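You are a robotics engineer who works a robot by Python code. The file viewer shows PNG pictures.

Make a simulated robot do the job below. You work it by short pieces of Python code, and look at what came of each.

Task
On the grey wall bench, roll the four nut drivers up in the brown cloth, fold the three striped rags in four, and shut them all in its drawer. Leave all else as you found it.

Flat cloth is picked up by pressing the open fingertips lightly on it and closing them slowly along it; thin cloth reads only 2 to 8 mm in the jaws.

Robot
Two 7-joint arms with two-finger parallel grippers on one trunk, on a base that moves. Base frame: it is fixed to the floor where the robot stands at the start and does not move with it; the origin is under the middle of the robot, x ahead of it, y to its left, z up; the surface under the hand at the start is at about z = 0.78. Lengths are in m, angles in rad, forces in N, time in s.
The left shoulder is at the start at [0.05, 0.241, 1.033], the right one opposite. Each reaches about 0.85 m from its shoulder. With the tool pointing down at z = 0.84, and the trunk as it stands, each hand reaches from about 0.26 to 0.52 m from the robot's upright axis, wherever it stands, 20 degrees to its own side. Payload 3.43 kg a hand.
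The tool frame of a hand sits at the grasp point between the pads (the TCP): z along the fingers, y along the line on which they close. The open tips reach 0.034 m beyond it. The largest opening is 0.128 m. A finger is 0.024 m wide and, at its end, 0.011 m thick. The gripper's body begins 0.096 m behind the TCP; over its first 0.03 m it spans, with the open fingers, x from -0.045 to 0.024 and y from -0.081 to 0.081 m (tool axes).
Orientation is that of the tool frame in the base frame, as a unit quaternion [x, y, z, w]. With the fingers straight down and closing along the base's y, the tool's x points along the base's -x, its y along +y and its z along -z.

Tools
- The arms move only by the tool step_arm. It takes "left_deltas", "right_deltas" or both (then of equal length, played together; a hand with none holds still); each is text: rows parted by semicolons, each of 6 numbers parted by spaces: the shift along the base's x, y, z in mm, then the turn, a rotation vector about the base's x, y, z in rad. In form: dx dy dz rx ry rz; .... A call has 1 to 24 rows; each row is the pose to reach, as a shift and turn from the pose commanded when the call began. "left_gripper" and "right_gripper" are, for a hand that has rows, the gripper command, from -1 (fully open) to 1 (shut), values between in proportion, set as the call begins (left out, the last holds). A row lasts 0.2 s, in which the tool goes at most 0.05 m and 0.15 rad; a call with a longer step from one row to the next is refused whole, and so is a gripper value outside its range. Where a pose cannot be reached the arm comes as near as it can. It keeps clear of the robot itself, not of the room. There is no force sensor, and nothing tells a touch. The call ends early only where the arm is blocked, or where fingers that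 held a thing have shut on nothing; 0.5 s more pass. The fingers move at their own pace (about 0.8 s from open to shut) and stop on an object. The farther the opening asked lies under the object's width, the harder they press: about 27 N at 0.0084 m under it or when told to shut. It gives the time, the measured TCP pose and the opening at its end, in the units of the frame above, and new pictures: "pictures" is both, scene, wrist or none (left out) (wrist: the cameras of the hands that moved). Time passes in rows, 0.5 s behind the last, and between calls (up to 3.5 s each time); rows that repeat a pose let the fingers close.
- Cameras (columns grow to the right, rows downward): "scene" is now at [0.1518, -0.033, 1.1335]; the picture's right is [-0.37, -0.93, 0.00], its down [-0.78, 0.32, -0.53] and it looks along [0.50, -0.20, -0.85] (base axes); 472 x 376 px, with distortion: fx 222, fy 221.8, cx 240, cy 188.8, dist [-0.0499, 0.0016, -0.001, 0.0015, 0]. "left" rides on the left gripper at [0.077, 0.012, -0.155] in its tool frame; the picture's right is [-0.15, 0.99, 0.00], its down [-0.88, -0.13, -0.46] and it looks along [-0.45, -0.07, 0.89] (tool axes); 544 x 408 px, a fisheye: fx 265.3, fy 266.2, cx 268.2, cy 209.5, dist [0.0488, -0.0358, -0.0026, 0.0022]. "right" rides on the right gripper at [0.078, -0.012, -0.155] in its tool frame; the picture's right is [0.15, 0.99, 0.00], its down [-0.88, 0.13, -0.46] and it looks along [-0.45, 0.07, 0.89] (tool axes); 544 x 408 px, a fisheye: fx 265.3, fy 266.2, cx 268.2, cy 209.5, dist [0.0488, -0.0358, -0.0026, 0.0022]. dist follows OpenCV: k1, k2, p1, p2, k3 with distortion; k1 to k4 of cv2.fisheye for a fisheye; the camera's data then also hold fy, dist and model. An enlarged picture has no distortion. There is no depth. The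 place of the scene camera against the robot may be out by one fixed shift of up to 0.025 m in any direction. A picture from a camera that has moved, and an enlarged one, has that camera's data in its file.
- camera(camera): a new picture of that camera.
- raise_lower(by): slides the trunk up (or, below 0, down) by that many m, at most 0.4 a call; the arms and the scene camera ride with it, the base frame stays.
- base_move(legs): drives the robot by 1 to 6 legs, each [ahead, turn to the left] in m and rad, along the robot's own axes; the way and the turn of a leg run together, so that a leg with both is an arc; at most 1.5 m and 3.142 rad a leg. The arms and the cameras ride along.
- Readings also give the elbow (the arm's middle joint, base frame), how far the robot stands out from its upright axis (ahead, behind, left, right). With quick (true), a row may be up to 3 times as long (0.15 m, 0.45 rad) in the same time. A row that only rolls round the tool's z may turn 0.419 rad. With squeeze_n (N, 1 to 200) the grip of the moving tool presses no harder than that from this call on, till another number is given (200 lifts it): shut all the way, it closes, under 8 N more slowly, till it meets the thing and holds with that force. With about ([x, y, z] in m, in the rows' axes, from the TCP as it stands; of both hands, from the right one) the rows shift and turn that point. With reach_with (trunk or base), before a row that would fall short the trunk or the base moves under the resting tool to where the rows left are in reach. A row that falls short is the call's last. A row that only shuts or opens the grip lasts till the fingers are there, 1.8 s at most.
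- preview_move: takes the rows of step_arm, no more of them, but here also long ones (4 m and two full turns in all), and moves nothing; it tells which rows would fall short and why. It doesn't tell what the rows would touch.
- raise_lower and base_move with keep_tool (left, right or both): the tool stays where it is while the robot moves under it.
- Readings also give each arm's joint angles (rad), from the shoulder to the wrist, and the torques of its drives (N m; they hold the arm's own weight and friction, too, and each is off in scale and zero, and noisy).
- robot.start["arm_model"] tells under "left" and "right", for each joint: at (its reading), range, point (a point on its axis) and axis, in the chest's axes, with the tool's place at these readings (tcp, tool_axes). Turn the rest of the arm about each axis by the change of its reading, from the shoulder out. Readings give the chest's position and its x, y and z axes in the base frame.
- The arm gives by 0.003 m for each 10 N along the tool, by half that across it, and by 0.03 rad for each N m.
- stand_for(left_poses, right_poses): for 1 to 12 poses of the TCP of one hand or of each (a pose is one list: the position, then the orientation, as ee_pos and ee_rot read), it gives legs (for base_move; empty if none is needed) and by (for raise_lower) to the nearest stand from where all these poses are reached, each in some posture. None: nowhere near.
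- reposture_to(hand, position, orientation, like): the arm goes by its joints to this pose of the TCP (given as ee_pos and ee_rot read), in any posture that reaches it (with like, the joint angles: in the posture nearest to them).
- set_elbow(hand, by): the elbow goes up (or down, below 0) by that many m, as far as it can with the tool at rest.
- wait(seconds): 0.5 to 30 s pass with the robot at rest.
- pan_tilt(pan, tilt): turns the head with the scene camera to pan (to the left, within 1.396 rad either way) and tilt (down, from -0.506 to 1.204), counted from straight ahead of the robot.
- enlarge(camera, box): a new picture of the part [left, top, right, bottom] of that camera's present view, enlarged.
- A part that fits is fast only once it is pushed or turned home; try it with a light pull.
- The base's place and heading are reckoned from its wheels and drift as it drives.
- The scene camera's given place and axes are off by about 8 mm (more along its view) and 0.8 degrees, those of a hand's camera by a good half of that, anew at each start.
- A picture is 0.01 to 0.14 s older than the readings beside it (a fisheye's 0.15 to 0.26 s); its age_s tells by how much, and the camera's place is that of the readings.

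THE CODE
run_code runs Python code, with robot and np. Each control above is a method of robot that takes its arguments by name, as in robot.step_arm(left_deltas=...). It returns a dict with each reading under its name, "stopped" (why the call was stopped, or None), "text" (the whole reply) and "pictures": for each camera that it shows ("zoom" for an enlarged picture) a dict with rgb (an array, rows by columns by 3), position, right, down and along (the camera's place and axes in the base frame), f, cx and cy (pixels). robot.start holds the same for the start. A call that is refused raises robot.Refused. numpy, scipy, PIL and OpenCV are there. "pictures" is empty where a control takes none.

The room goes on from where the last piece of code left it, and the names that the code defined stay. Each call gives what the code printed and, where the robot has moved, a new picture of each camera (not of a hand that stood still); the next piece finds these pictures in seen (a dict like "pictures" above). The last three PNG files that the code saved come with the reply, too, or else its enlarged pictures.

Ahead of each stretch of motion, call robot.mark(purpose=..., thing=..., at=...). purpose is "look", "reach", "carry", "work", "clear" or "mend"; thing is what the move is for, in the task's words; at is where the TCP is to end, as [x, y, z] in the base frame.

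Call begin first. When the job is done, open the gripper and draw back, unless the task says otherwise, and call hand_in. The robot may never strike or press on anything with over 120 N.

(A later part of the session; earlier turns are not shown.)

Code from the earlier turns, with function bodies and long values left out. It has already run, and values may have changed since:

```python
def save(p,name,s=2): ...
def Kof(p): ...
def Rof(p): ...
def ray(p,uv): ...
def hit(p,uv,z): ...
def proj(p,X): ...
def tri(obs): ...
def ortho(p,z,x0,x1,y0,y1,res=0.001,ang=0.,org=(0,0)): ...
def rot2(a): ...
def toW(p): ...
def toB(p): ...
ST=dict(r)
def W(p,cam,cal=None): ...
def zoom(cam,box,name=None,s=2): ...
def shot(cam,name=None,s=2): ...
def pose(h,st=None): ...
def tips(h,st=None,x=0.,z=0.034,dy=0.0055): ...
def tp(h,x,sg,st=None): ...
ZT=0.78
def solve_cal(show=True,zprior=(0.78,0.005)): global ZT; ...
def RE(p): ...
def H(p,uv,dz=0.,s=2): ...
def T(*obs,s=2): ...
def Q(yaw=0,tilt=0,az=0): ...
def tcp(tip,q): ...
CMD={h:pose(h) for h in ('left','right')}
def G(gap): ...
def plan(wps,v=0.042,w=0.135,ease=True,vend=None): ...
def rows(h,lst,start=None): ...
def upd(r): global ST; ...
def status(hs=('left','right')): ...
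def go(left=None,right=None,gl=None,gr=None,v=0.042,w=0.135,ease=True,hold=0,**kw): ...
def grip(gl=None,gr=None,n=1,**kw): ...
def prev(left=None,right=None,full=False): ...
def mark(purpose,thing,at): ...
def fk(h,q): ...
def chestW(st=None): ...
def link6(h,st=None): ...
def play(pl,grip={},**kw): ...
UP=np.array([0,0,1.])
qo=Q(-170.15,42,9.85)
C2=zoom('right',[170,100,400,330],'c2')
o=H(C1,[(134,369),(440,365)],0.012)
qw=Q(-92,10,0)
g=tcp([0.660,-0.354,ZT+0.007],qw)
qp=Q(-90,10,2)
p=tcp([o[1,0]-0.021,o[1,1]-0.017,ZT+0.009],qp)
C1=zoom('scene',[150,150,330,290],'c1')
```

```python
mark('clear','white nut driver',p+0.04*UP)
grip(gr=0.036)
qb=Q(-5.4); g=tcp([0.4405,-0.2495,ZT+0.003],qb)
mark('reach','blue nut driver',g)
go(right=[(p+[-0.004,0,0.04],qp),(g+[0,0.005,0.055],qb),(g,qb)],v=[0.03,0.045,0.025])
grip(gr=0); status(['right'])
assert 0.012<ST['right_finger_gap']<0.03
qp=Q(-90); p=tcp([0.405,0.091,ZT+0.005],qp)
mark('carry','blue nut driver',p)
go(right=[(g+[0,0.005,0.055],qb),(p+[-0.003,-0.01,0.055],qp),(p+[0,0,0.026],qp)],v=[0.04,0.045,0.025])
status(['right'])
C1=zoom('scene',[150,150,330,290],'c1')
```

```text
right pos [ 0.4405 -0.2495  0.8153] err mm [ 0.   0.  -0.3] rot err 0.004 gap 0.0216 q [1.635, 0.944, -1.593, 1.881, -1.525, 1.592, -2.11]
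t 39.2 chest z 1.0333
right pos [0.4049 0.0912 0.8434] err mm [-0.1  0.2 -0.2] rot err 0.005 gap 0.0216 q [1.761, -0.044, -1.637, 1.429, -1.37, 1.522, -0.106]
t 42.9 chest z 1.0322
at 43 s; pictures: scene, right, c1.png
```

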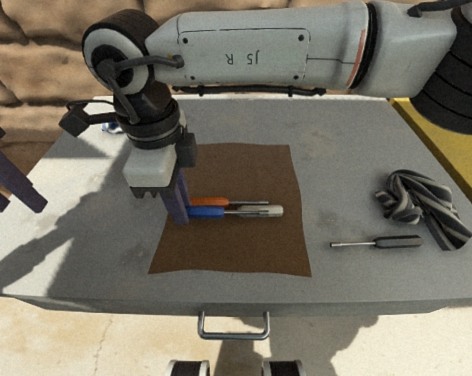

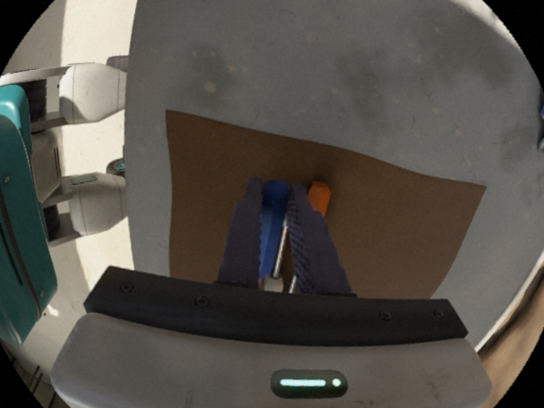

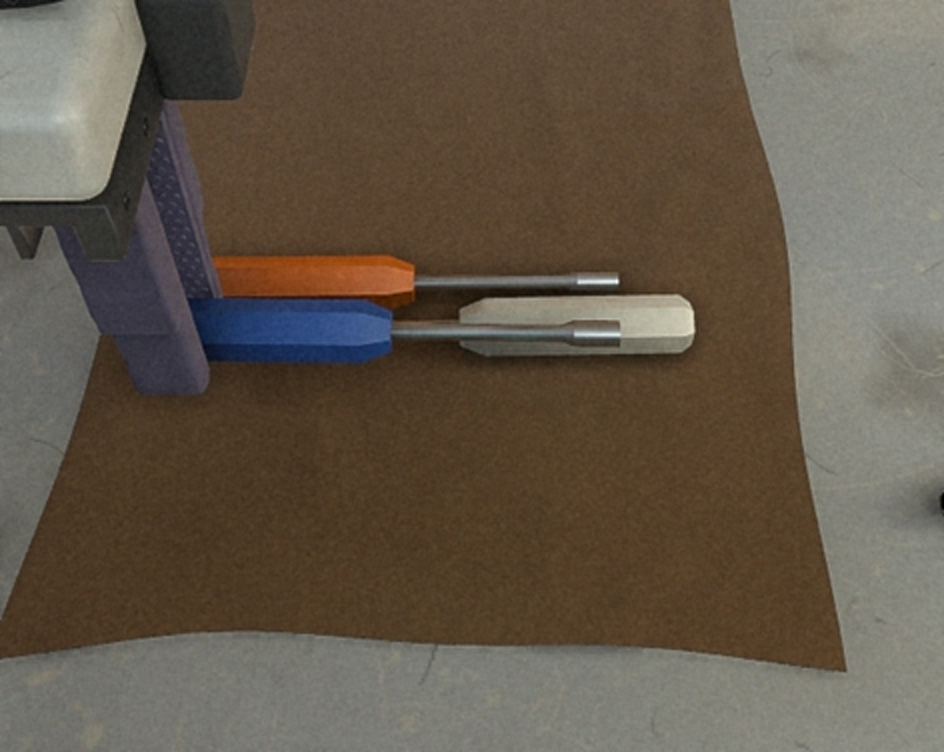

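```python
go(right=[(p,qp)],v=0.018)
mark('clear','blue nut driver',p+0.04*UP)
grip(gr=0.027)
qb=Q(-89); g=tcp([0.3553,-0.3315,ZT+0.003],qb)
go(right=[(p+[0,0,0.035],qp)],v=0.03,ease=False)
mark('reach','black nut driver',g)
go(right=[(p+[-0.005,-0.05,0.06],qp),(g+[0,0.005,0.06],qb),(g,qb)],v=[0.04,0.045,0.025],gr=0.038)
grip(gr=0); status(['right'])
C1=zoom('scene',[150,150,330,290],'c1')
```

```text
right pos [ 0.3548 -0.3317  0.8159] err mm [-0.5 -0.2  0.3] rot err 0.000 gap 0.0216 q [1.749, 1.353, -1.696, 2.175, -1.513, 1.59, -0.766]
t 49.3 chest z 1.0325
at 49 s; pictures: scene, right, c1.png
```

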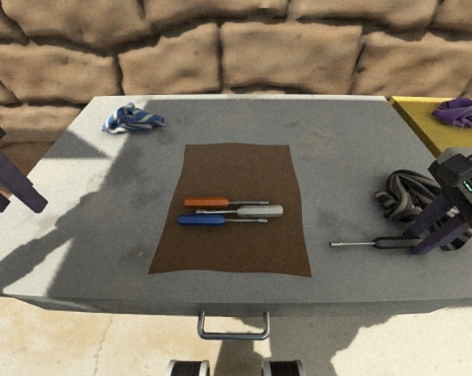

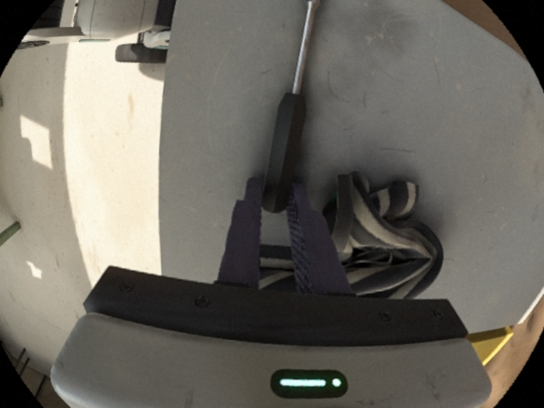

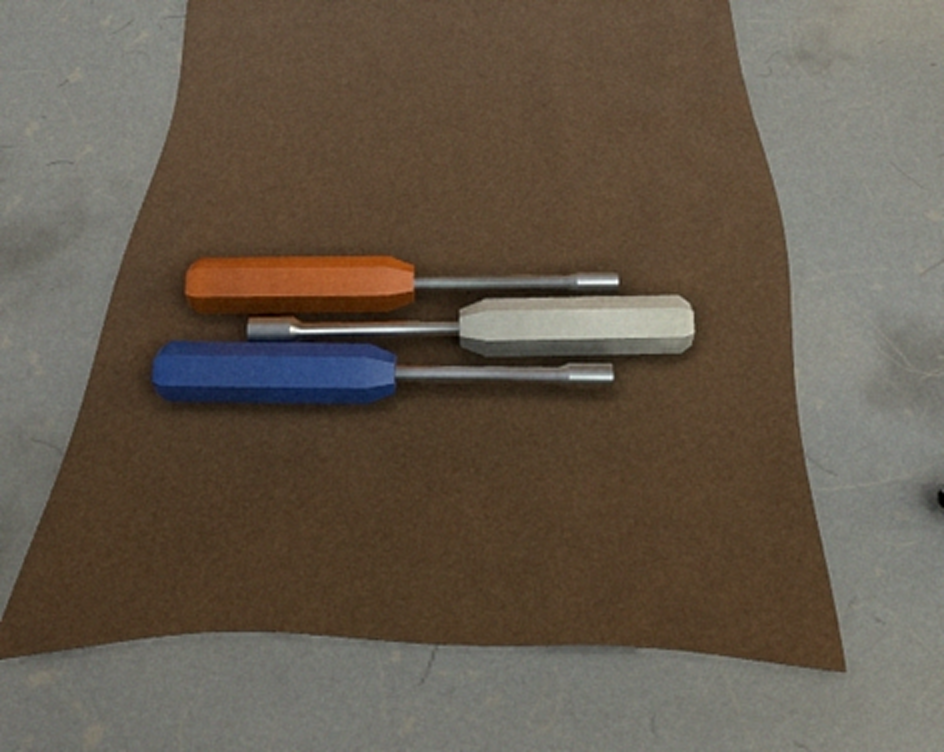

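```python
qp=Q(-90); p=tcp([0.385,-0.087,ZT+0.005],qp)
mark('carry','black nut driver',p)
go(right=[(g+[0,0.01,0.045],qb),(p+[-0.003,-0.01,0.045],qp),(p,qp)],v=[0.04,0.045,0.02])
mark('clear','black nut driver',p+0.04*UP)
grip(gr=0.027)
go(right=[(p+[0,0,0.035],qp)],v=0.03,ease=False)
e=H(C1,[(130,641),(745,660)],0.001);print(e)
pl_=tcp([e[0,0]+0.005,0.103,ZT],Q(0)); pr_=tcp([e[1,0]+0.005,-0.095,ZT],Q(0))
mark('reach','near edge of the brown cloth',pr_)
go(left=[(pl_+[0.01,0.06,0.06],Q(0)),(pl_+[0,0,0.025],Q(0))],right=[(pr_+[0.02,-0.005,0.05],Q(-30)),(pr_+[0,0,0.025],Q(0))],gl=0.045,gr=0.045)
status()
C1=zoom('scene',[110,160,360,320],'c1')
```

```text
[[ 0.3102  0.0984  0.7796]
 [ 0.3034 -0.0987  0.7796]]
left pos [0.3147 0.1033 0.8376] err mm [-0.5  0.3  0. ] rot err 0.004 gap 0.0454 q [1.78, 0.606, -1.627, 2.239, -1.396, 1.515, -1.522]
right pos [ 0.3078 -0.0948  0.8371] err mm [-0.7  0.2 -0.5] rot err 0.005 gap 0.0454 q [1.693, 0.593, -1.538, 2.257, -1.429, 1.583, -1.475]
t 56.3 chest z 1.0327
at 56 s; pictures: scene, right, left, c1.png
```

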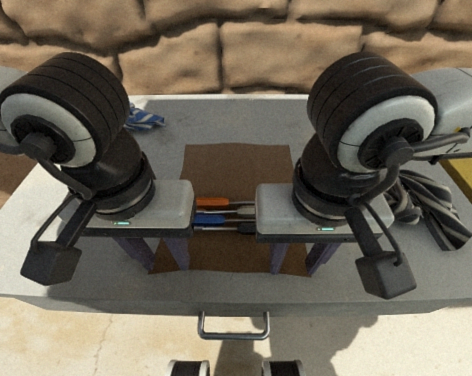

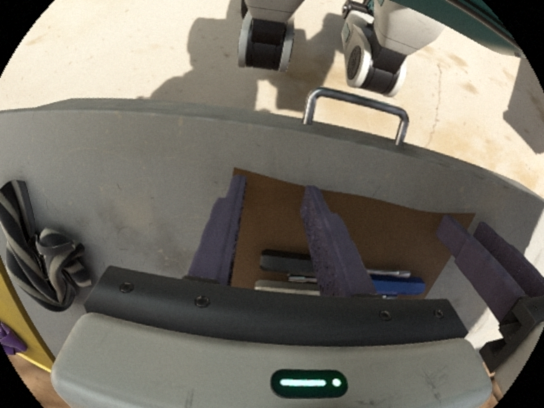

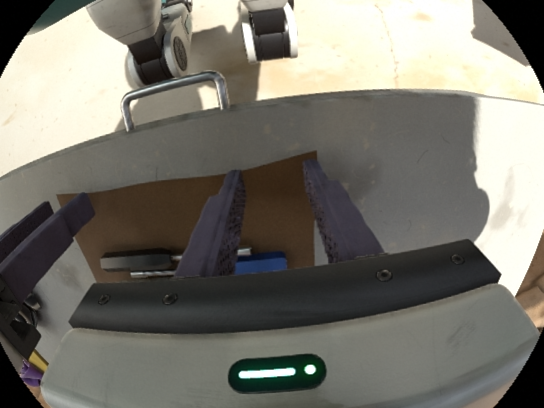

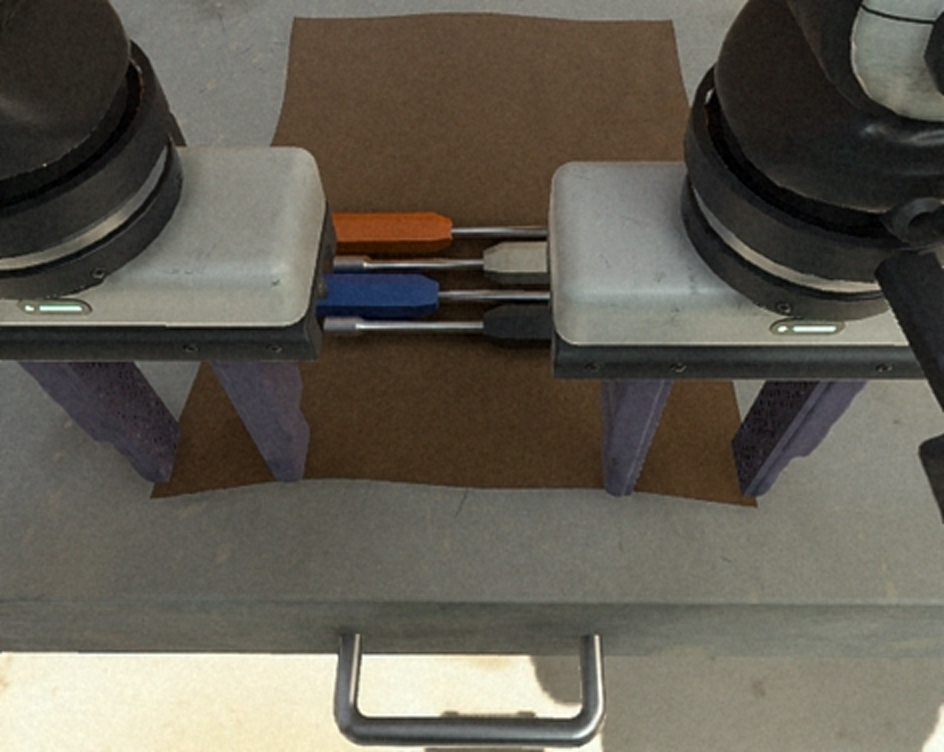

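```python
tq0={h:np.array(ST[h+'_joint torques']) for h in CMD}
go(left=[(pl_+[0,0,-0.0005],Q(0))],right=[(pr_+[0,0,-0.0005],Q(0))],v=0.012)
status()
def force(h,t0):
    p,Rm,pts,axs=fk(h,ST[h+'_joint angles']);J=np.array([np.cross(a,p-x) for a,x in zip(axs,pts)])
    return np.linalg.lstsq(J,-(np.array(ST[h+'_joint torques'])-t0),rcond=None)[0]
for h in CMD: print(h,force(h,tq0[h]))
C2=zoom('left',[190,110,370,260],'c2',1)
C3=zoom('right',[190,110,370,260],'c3',1)
```

```text
left pos [0.3148 0.103  0.8156] err mm [-0.4  0.   3.5] rot err 0.007 gap 0.0454 q [1.737, 0.604, -1.665, 2.246, -1.468, 1.487, -1.513]
right pos [ 0.308  -0.0951  0.8151] err mm [-0.4 -0.1  3. ] rot err 0.006 gap 0.0454 q [1.667, 0.593, -1.593, 2.264, -1.494, 1.543, -1.473]
t 57.4 chest z 1.0322
left [0.6774 1.6546 7.9124]
right [ 1.1149 -2.7998  8.3284]
at 57 s; pictures: scene, right, left, c2.png, c3.png
```

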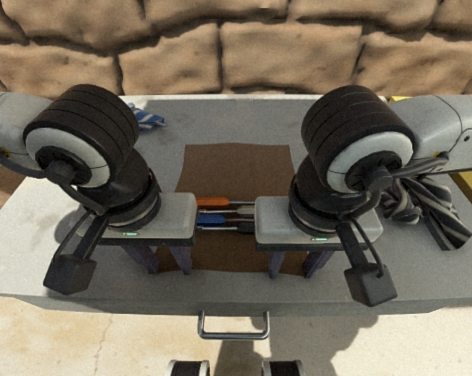

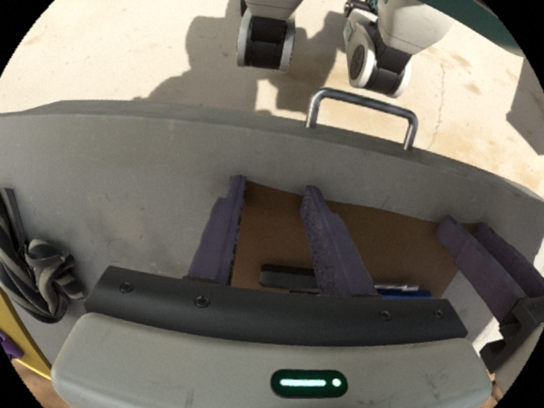

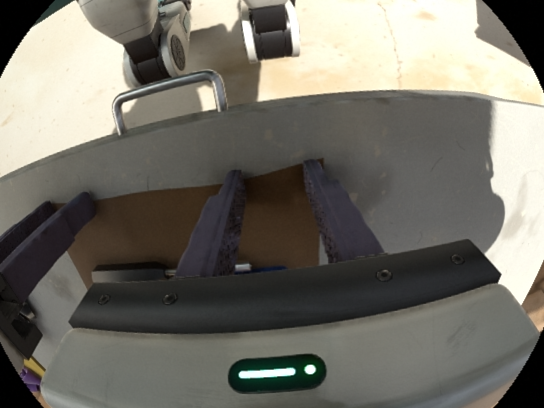

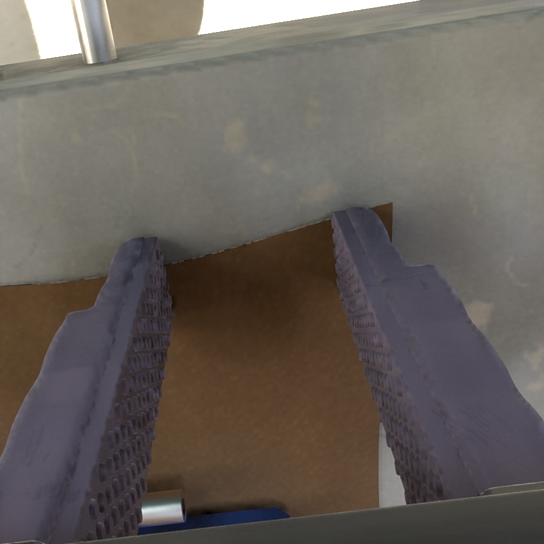

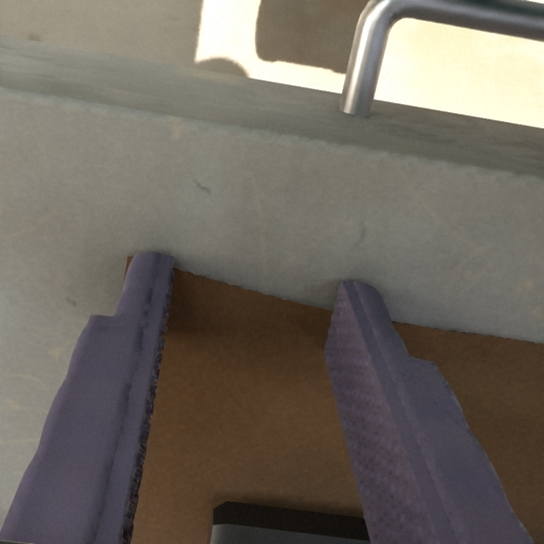

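```python
mark('work','pinch the near edge of the brown cloth',pr_)
r=go(left=[(pl_+[0,0,0.0012],Q(0))],right=[(pr_+[0,0,0.0008],Q(0))],gl=0,gr=0,squeeze_n=7,hold=6)
status()
C2=zoom('left',[190,110,370,260],'c2',1)
C3=zoom('right',[190,110,370,260],'c3',1)
C1=zoom('scene',[110,160,360,320],'c1')
```

```text
left pos [0.3154 0.1027 0.8157] err mm [ 0.2 -0.3  1.9] rot err 0.003 gap 0.0155 q [1.737, 0.604, -1.662, 2.244, -1.464, 1.487, -1.513]
right pos [ 0.3084 -0.0945  0.8151] err mm [-0.   0.5  1.7] rot err 0.003 gap 0.0187 q [1.665, 0.592, -1.592, 2.258, -1.489, 1.545, -1.477]
t 59.8 chest z 1.0318
at 60 s; pictures: scene, right, left, c2.png, c3.png, c1.png
```

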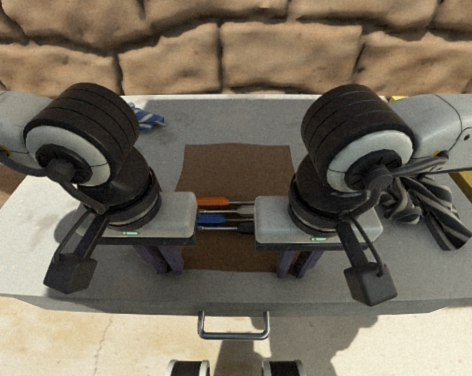

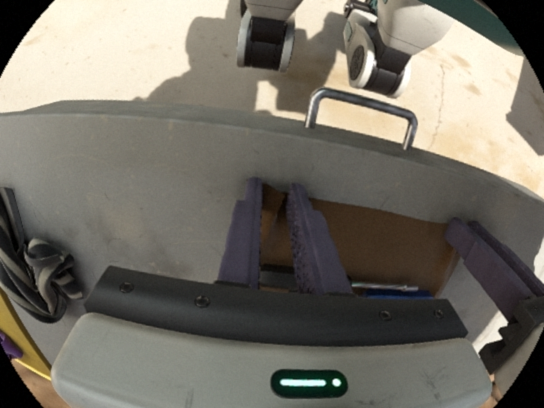

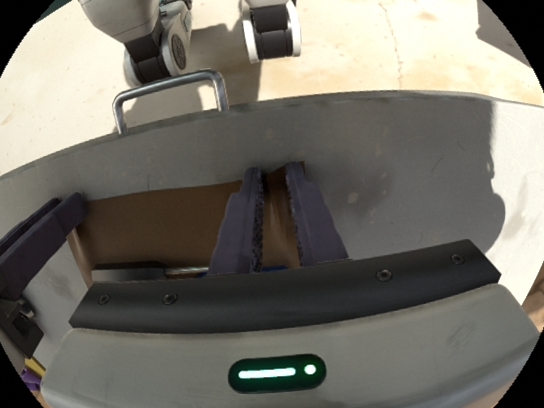

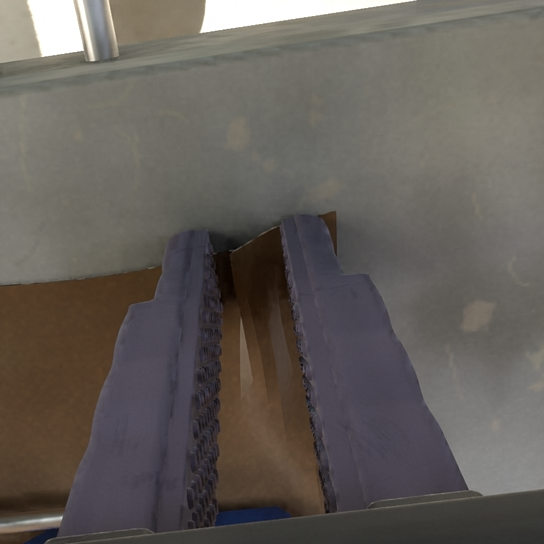

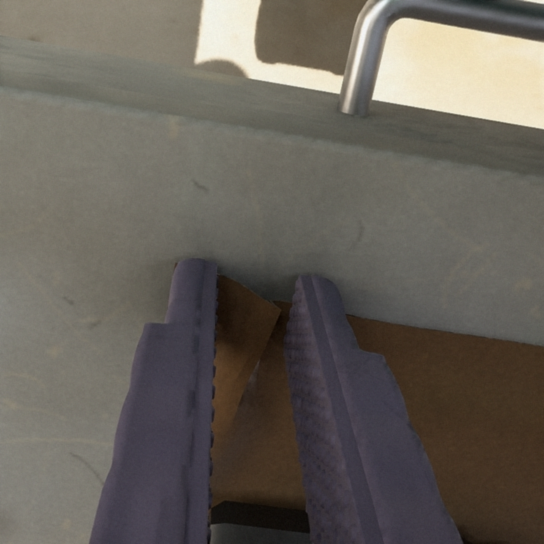

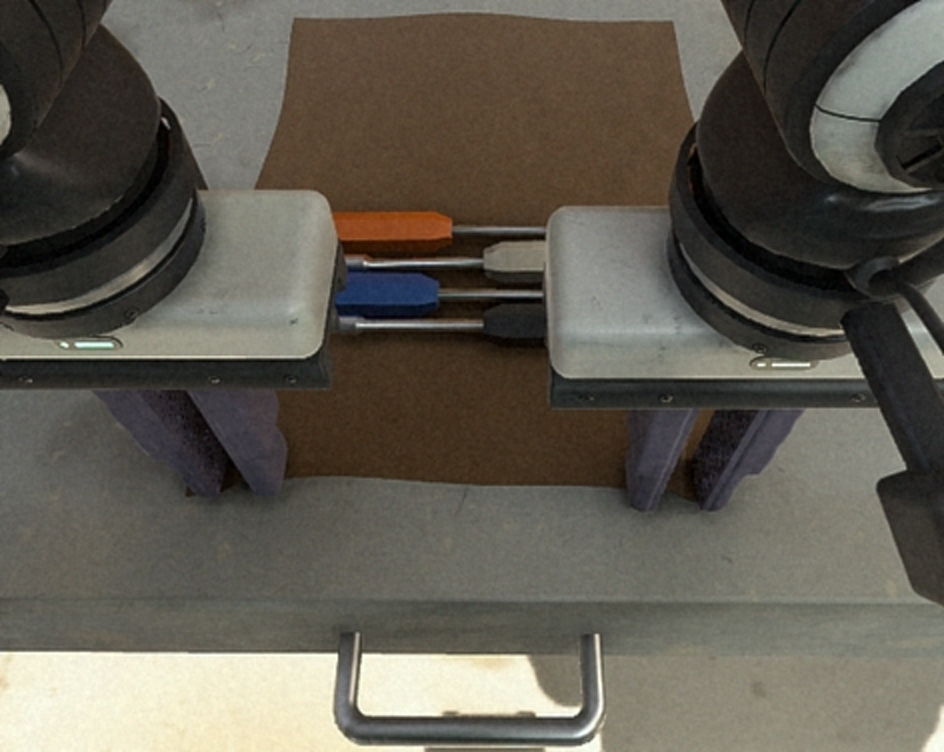

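```python
grip(gl=0,gr=0,squeeze_n=200)
status()
def both(lst,vl,vr,dul=0,dur=0,yl=0,yr=0):
    L=[];Rr=[]
    for u,z,t in lst:
        ql=Q(yl,t);qr=Q(yr,t)
        L.append((tcp([u+dul,vl,ZT+z],ql),ql));Rr.append((tcp([u+dur,vr,ZT+z],qr),qr))
    return dict(left=L,right=Rr)
a=both([(0.325,0.03,0),(0.365,0.058,0),(0.42,0.058,-10),(0.46,0.048,-18)],0.102,-0.094,0.002,-0.002)
prev(**both([(0.46,0.048,-18),(0.495,0.012,-25)],0.102,-0.094))
assert ST['left_finger_gap']>0.0008 and ST['right_finger_gap']>0.0008
mark('work','fold the brown cloth over the nut drivers',a['right'][-1][0])
go(**a,v=0.022)
status()
C1=zoom('scene',[130,130,340,280],'c1')
```

```text
left pos [0.3157 0.1025 0.8158] err mm [ 0.5 -0.5  2. ] rot err 0.005 gap 0.0079 q [1.735, 0.604, -1.66, 2.239, -1.459, 1.487, -1.52]
right pos [ 0.3085 -0.0942  0.8152] err mm [0.1 0.8 1.8] rot err 0.006 gap 0.0068 q [1.665, 0.595, -1.59, 2.258, -1.489, 1.541, -1.48]
t 60.4 chest z 1.0318
every row is in reach
left pos [0.472  0.1013 0.8591] err mm [-0.6 -0.7  0.2] rot err 0.006 gap 0.0076 q [1.693, 0.333, -1.606, 1.248, -1.206, 1.803, -2.197]
right pos [ 0.4682 -0.0938  0.859 ] err mm [-0.3  0.2  0.1] rot err 0.005 gap 0.0068 q [1.648, 0.339, -1.529, 1.269, -1.257, 1.838, -2.162]
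t 62.8 chest z 1.033
at 63 s; pictures: scene, right, left, c1.png
```

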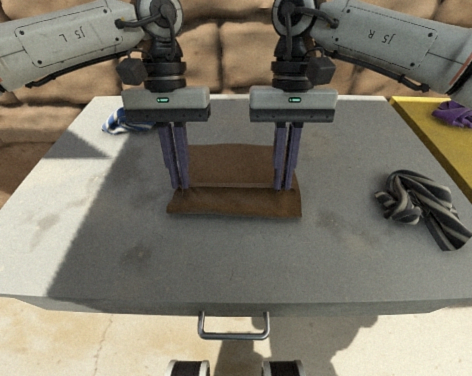

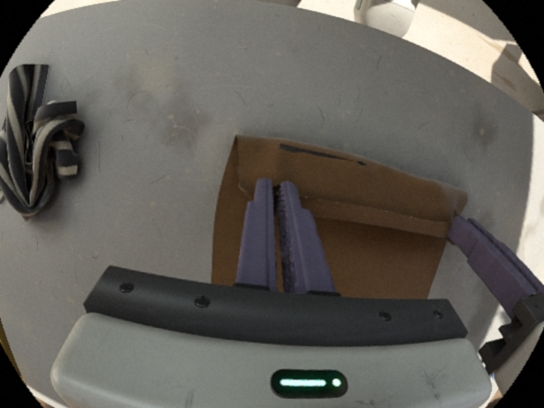

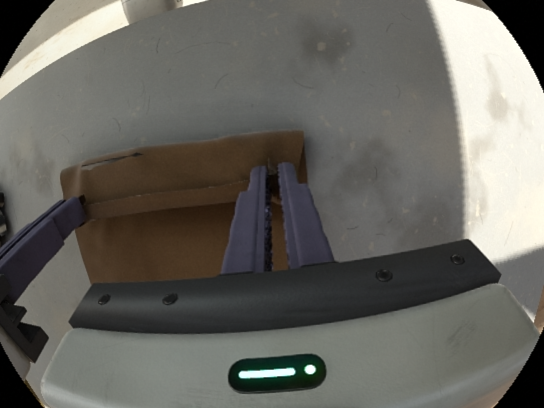

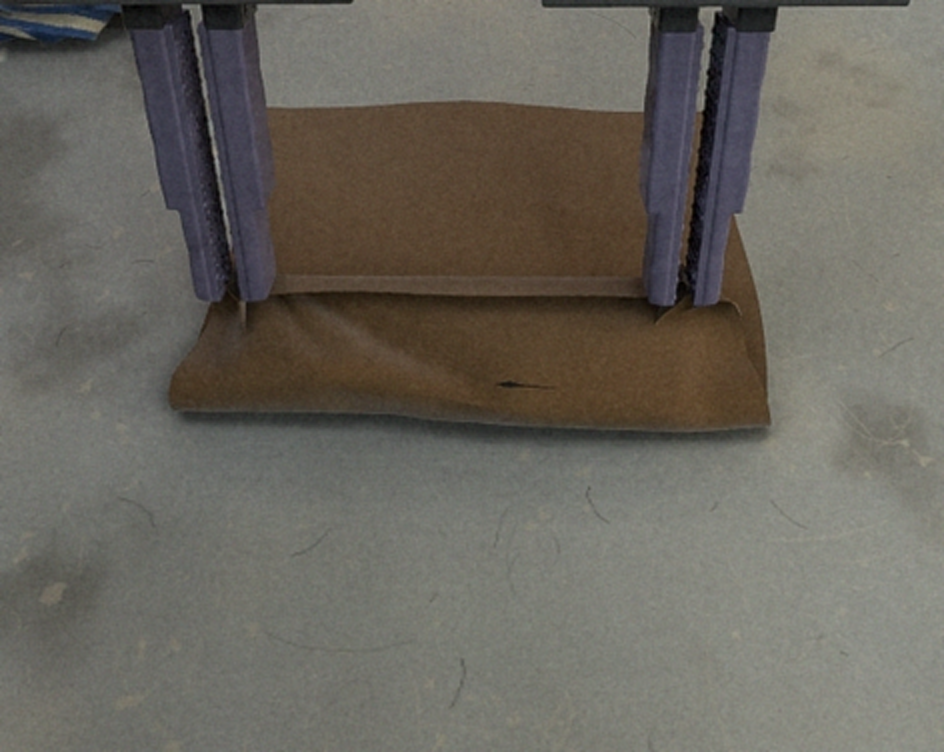

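```python
C2=zoom('left',[50,100,330,300],'c2')
C3=zoom('right',[200,100,480,300],'c3')
print(H(C1,[(175,408),(470,422),(770,428)],0.008), H(C1,[(270,108),(465,100),(640,113)],0.002))
```

```text
[[ 0.4248  0.1313  0.7866]
 [ 0.4166 -0.001   0.7866]
 [ 0.4127 -0.1328  0.7866]] [[ 0.6456  0.1227  0.7806]
 [ 0.6522  0.0059  0.7806]
 [ 0.639  -0.0985  0.7806]]
at 63 s; pictures: c2.png, c3.png
```

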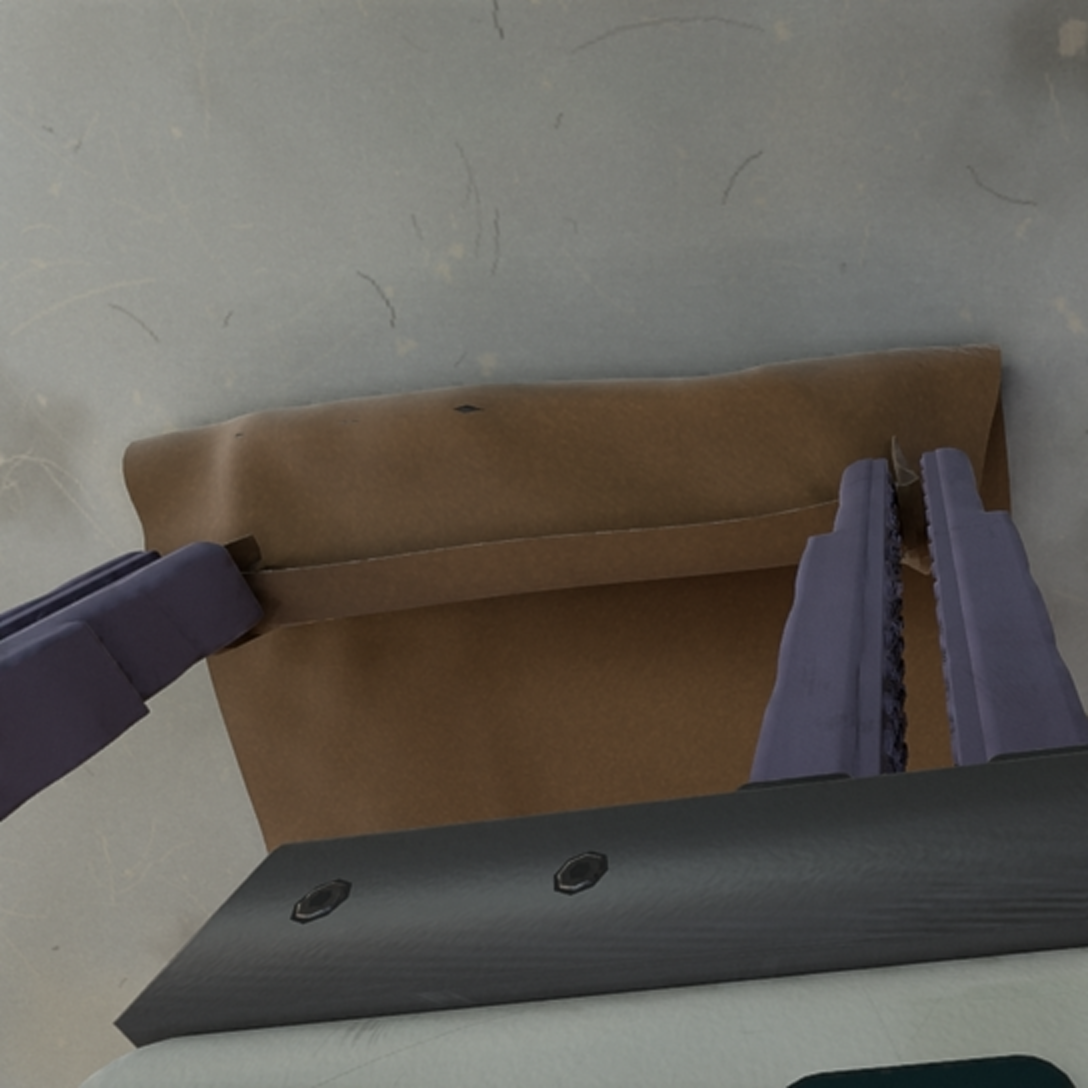

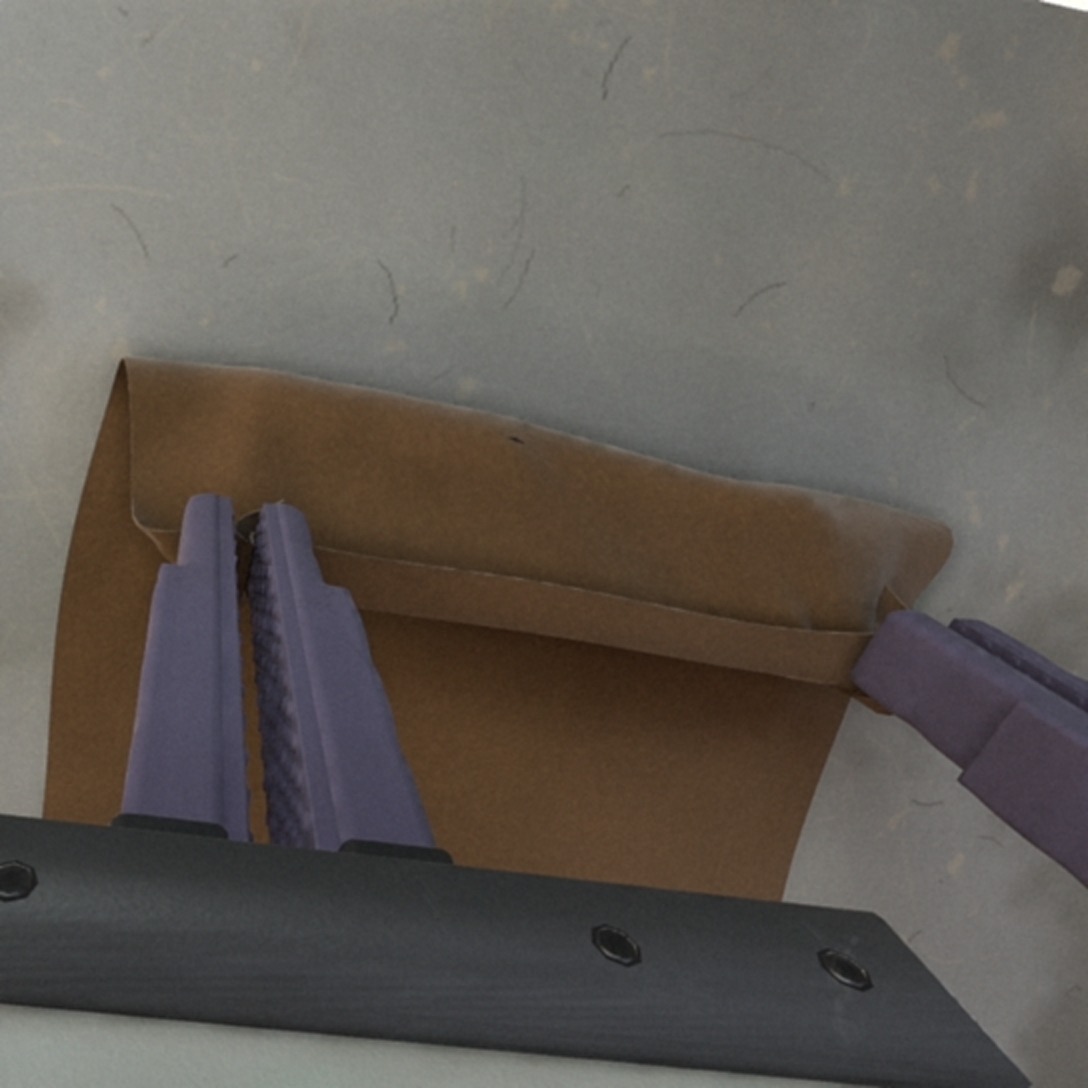

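```python
print(T((C1,(512,384)),(C2,(467,408)),(C3,(516,439))))
print(T((C1,(770,426)),(C3,(124,359))))
print(T((C1,(175,408)),(C2,(1000,346))))
print(T((C1,(740,316)),(C3,(135,520))))
C4=zoom('scene',[155,165,245,225],'c4');C5=zoom('scene',[225,165,315,225],'c5')
```

```text
(array([ 0.4209, -0.0186,  0.8084]), [0.0009771893160064843, 0.0007803486077735084, 0.000586829275974192])
(array([ 0.4132, -0.1323,  0.7876]), [0.000313334548825009, 0.0003133345488249725])
(array([0.4243, 0.1319, 0.787 ]), [0.0008021419520889089, 0.0008021419520888546])
(array([ 0.4581, -0.1224,  0.8092]), [0.0005121288922116688, 0.000512128892211637])
at 63 s; pictures: c4.png, c5.png
```

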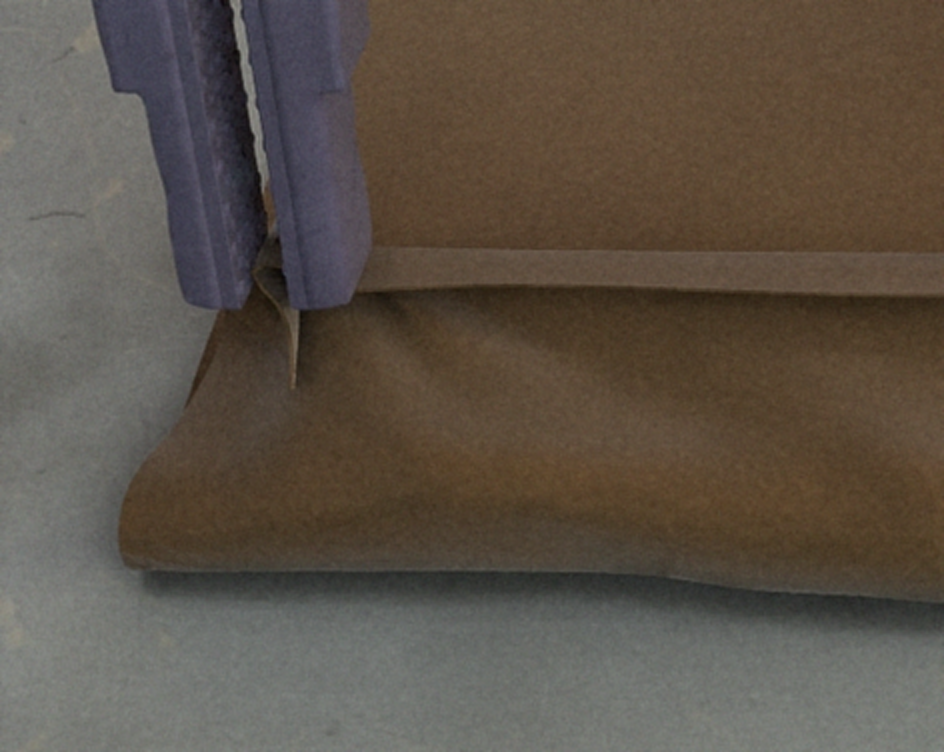

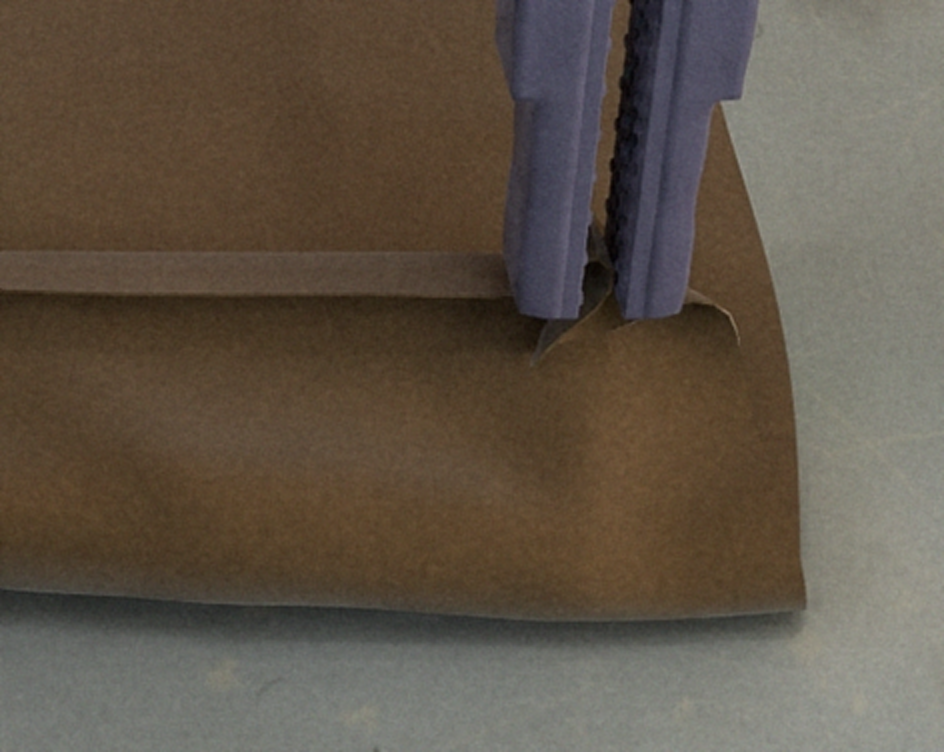

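```python
a=both([(0.487,0.042,-22),(0.506,0.026,-25),(0.506,0.013,-25)],0.102,-0.094,0.002,-0.002)
mark('work','tuck the brown cloth down beyond the nut drivers',a['right'][-1][0])
tq0={h:np.array(ST[h+'_joint torques']) for h in CMD}
go(**a,v=0.014)
status()
C1=zoom('scene',[150,130,320,250],'c1')
C2=zoom('left',[50,100,330,300],'c2')
```

```text
left pos [0.5224 0.1018 0.8235] err mm [-0.  -0.2  1.1] rot err 0.004 gap 0.0076 q [1.606, 0.084, -1.651, 0.663, -1.237, 1.913, -2.522]
right pos [ 0.5178 -0.0937  0.8221] err mm [-0.6  0.3 -0.3] rot err 0.005 gap 0.0068 q [1.613, 0.103, -1.669, 0.717, -1.213, 1.89, -2.489]
t 64.9 chest z 1.0322
at 65 s; pictures: scene, right, left, c1.png, c2.png
```

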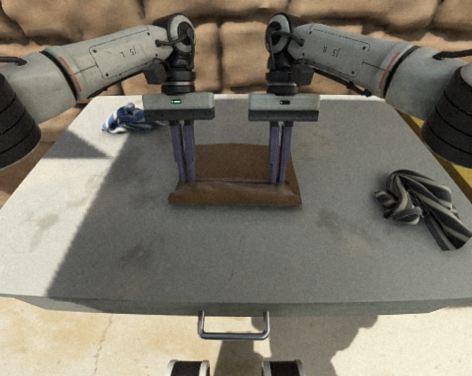

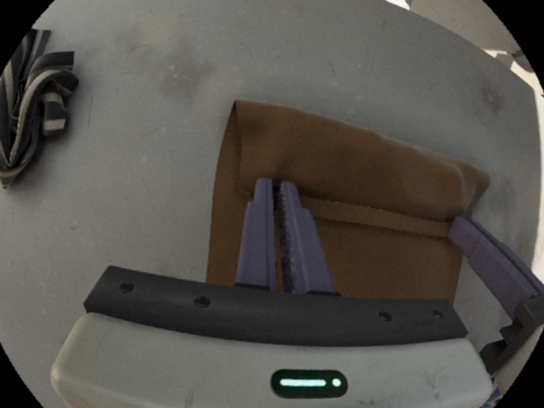

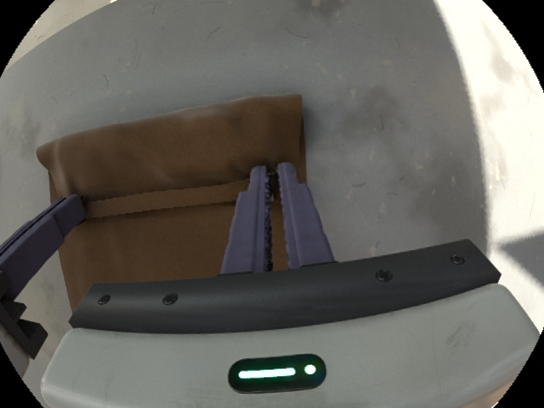

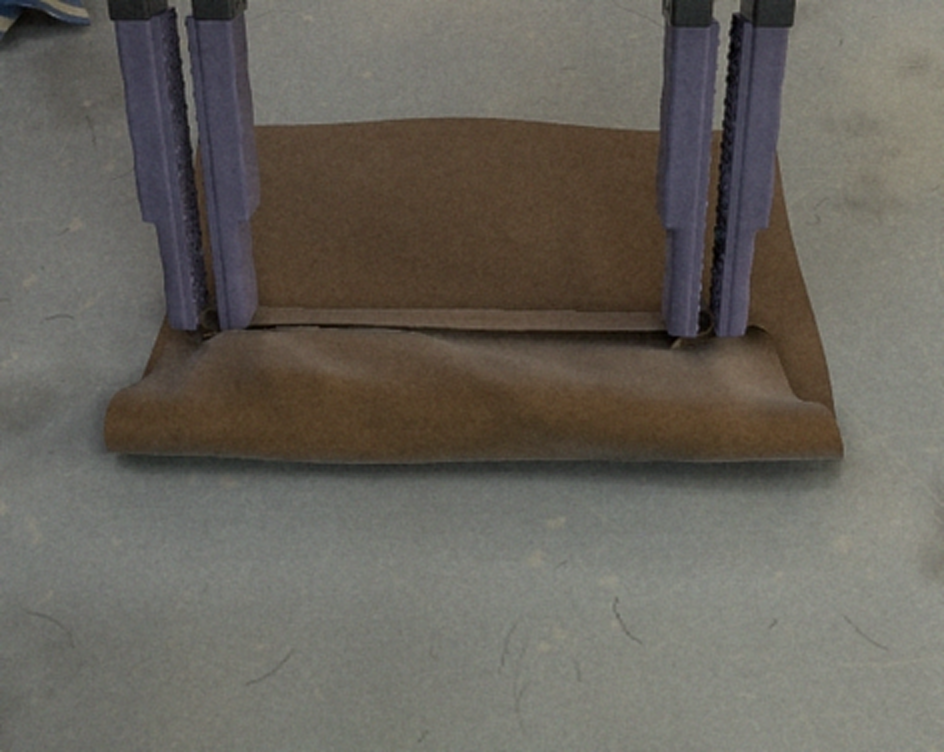

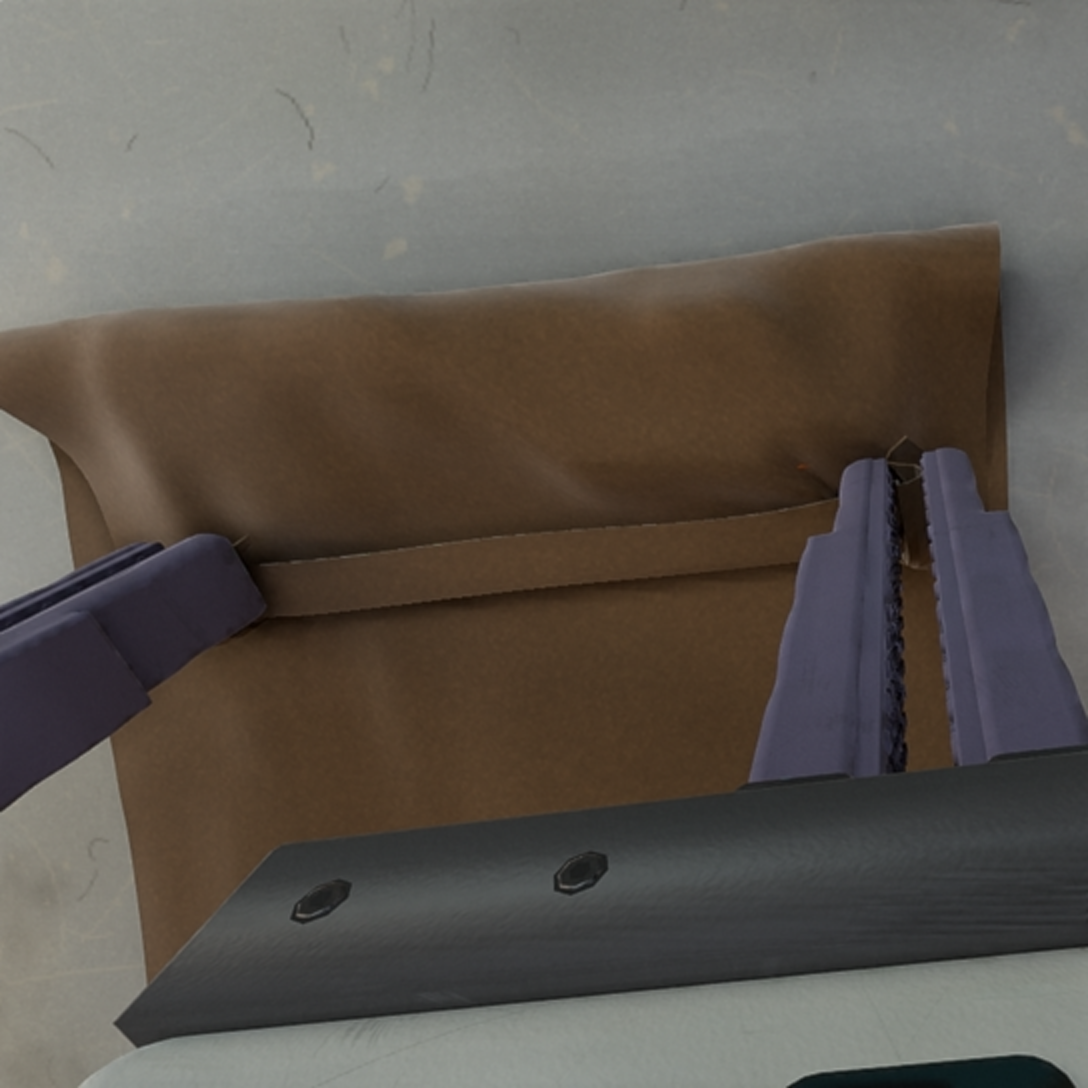

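```python
mark('clear','brown cloth',CMD['right'][0]+0.04*UP)
grip(gl=0.03,gr=0.03)
a=both([(0.515,0.045,-22),(0.48,0.075,0),(0.44,0.06,20)],0.09,-0.085)
a['left'][0]=(a['left'][0][0]+[0,0.012,0],a['left'][0][1]);a['right'][0]=(a['right'][0][0]+[0,-0.009,0],a['right'][0][1])
mark('reach','brown cloth with the nut drivers',a['right'][-1][0])
go(**a,v=0.03)
status()
C1=zoom('scene',[150,130,320,250],'c1')
C2=zoom('left',[50,100,330,300],'c2')
C3=zoom('right',[200,100,480,300],'c3')
```

```text
left pos [0.428  0.0901 0.8699] err mm [-0.3  0.1 -0.6] rot err 0.003 gap 0.0295 q [1.871, 0.548, -1.681, 2.096, -1.677, 1.475, -1.585]
right pos [ 0.4284 -0.085   0.8707] err mm [0.  0.  0.2] rot err 0.005 gap 0.0299 q [1.868, 0.543, -1.674, 2.089, -1.674, 1.485, -1.587]
t 67.8 chest z 1.033
at 68 s; pictures: scene, right, left, c1.png, c2.png, c3.png
```

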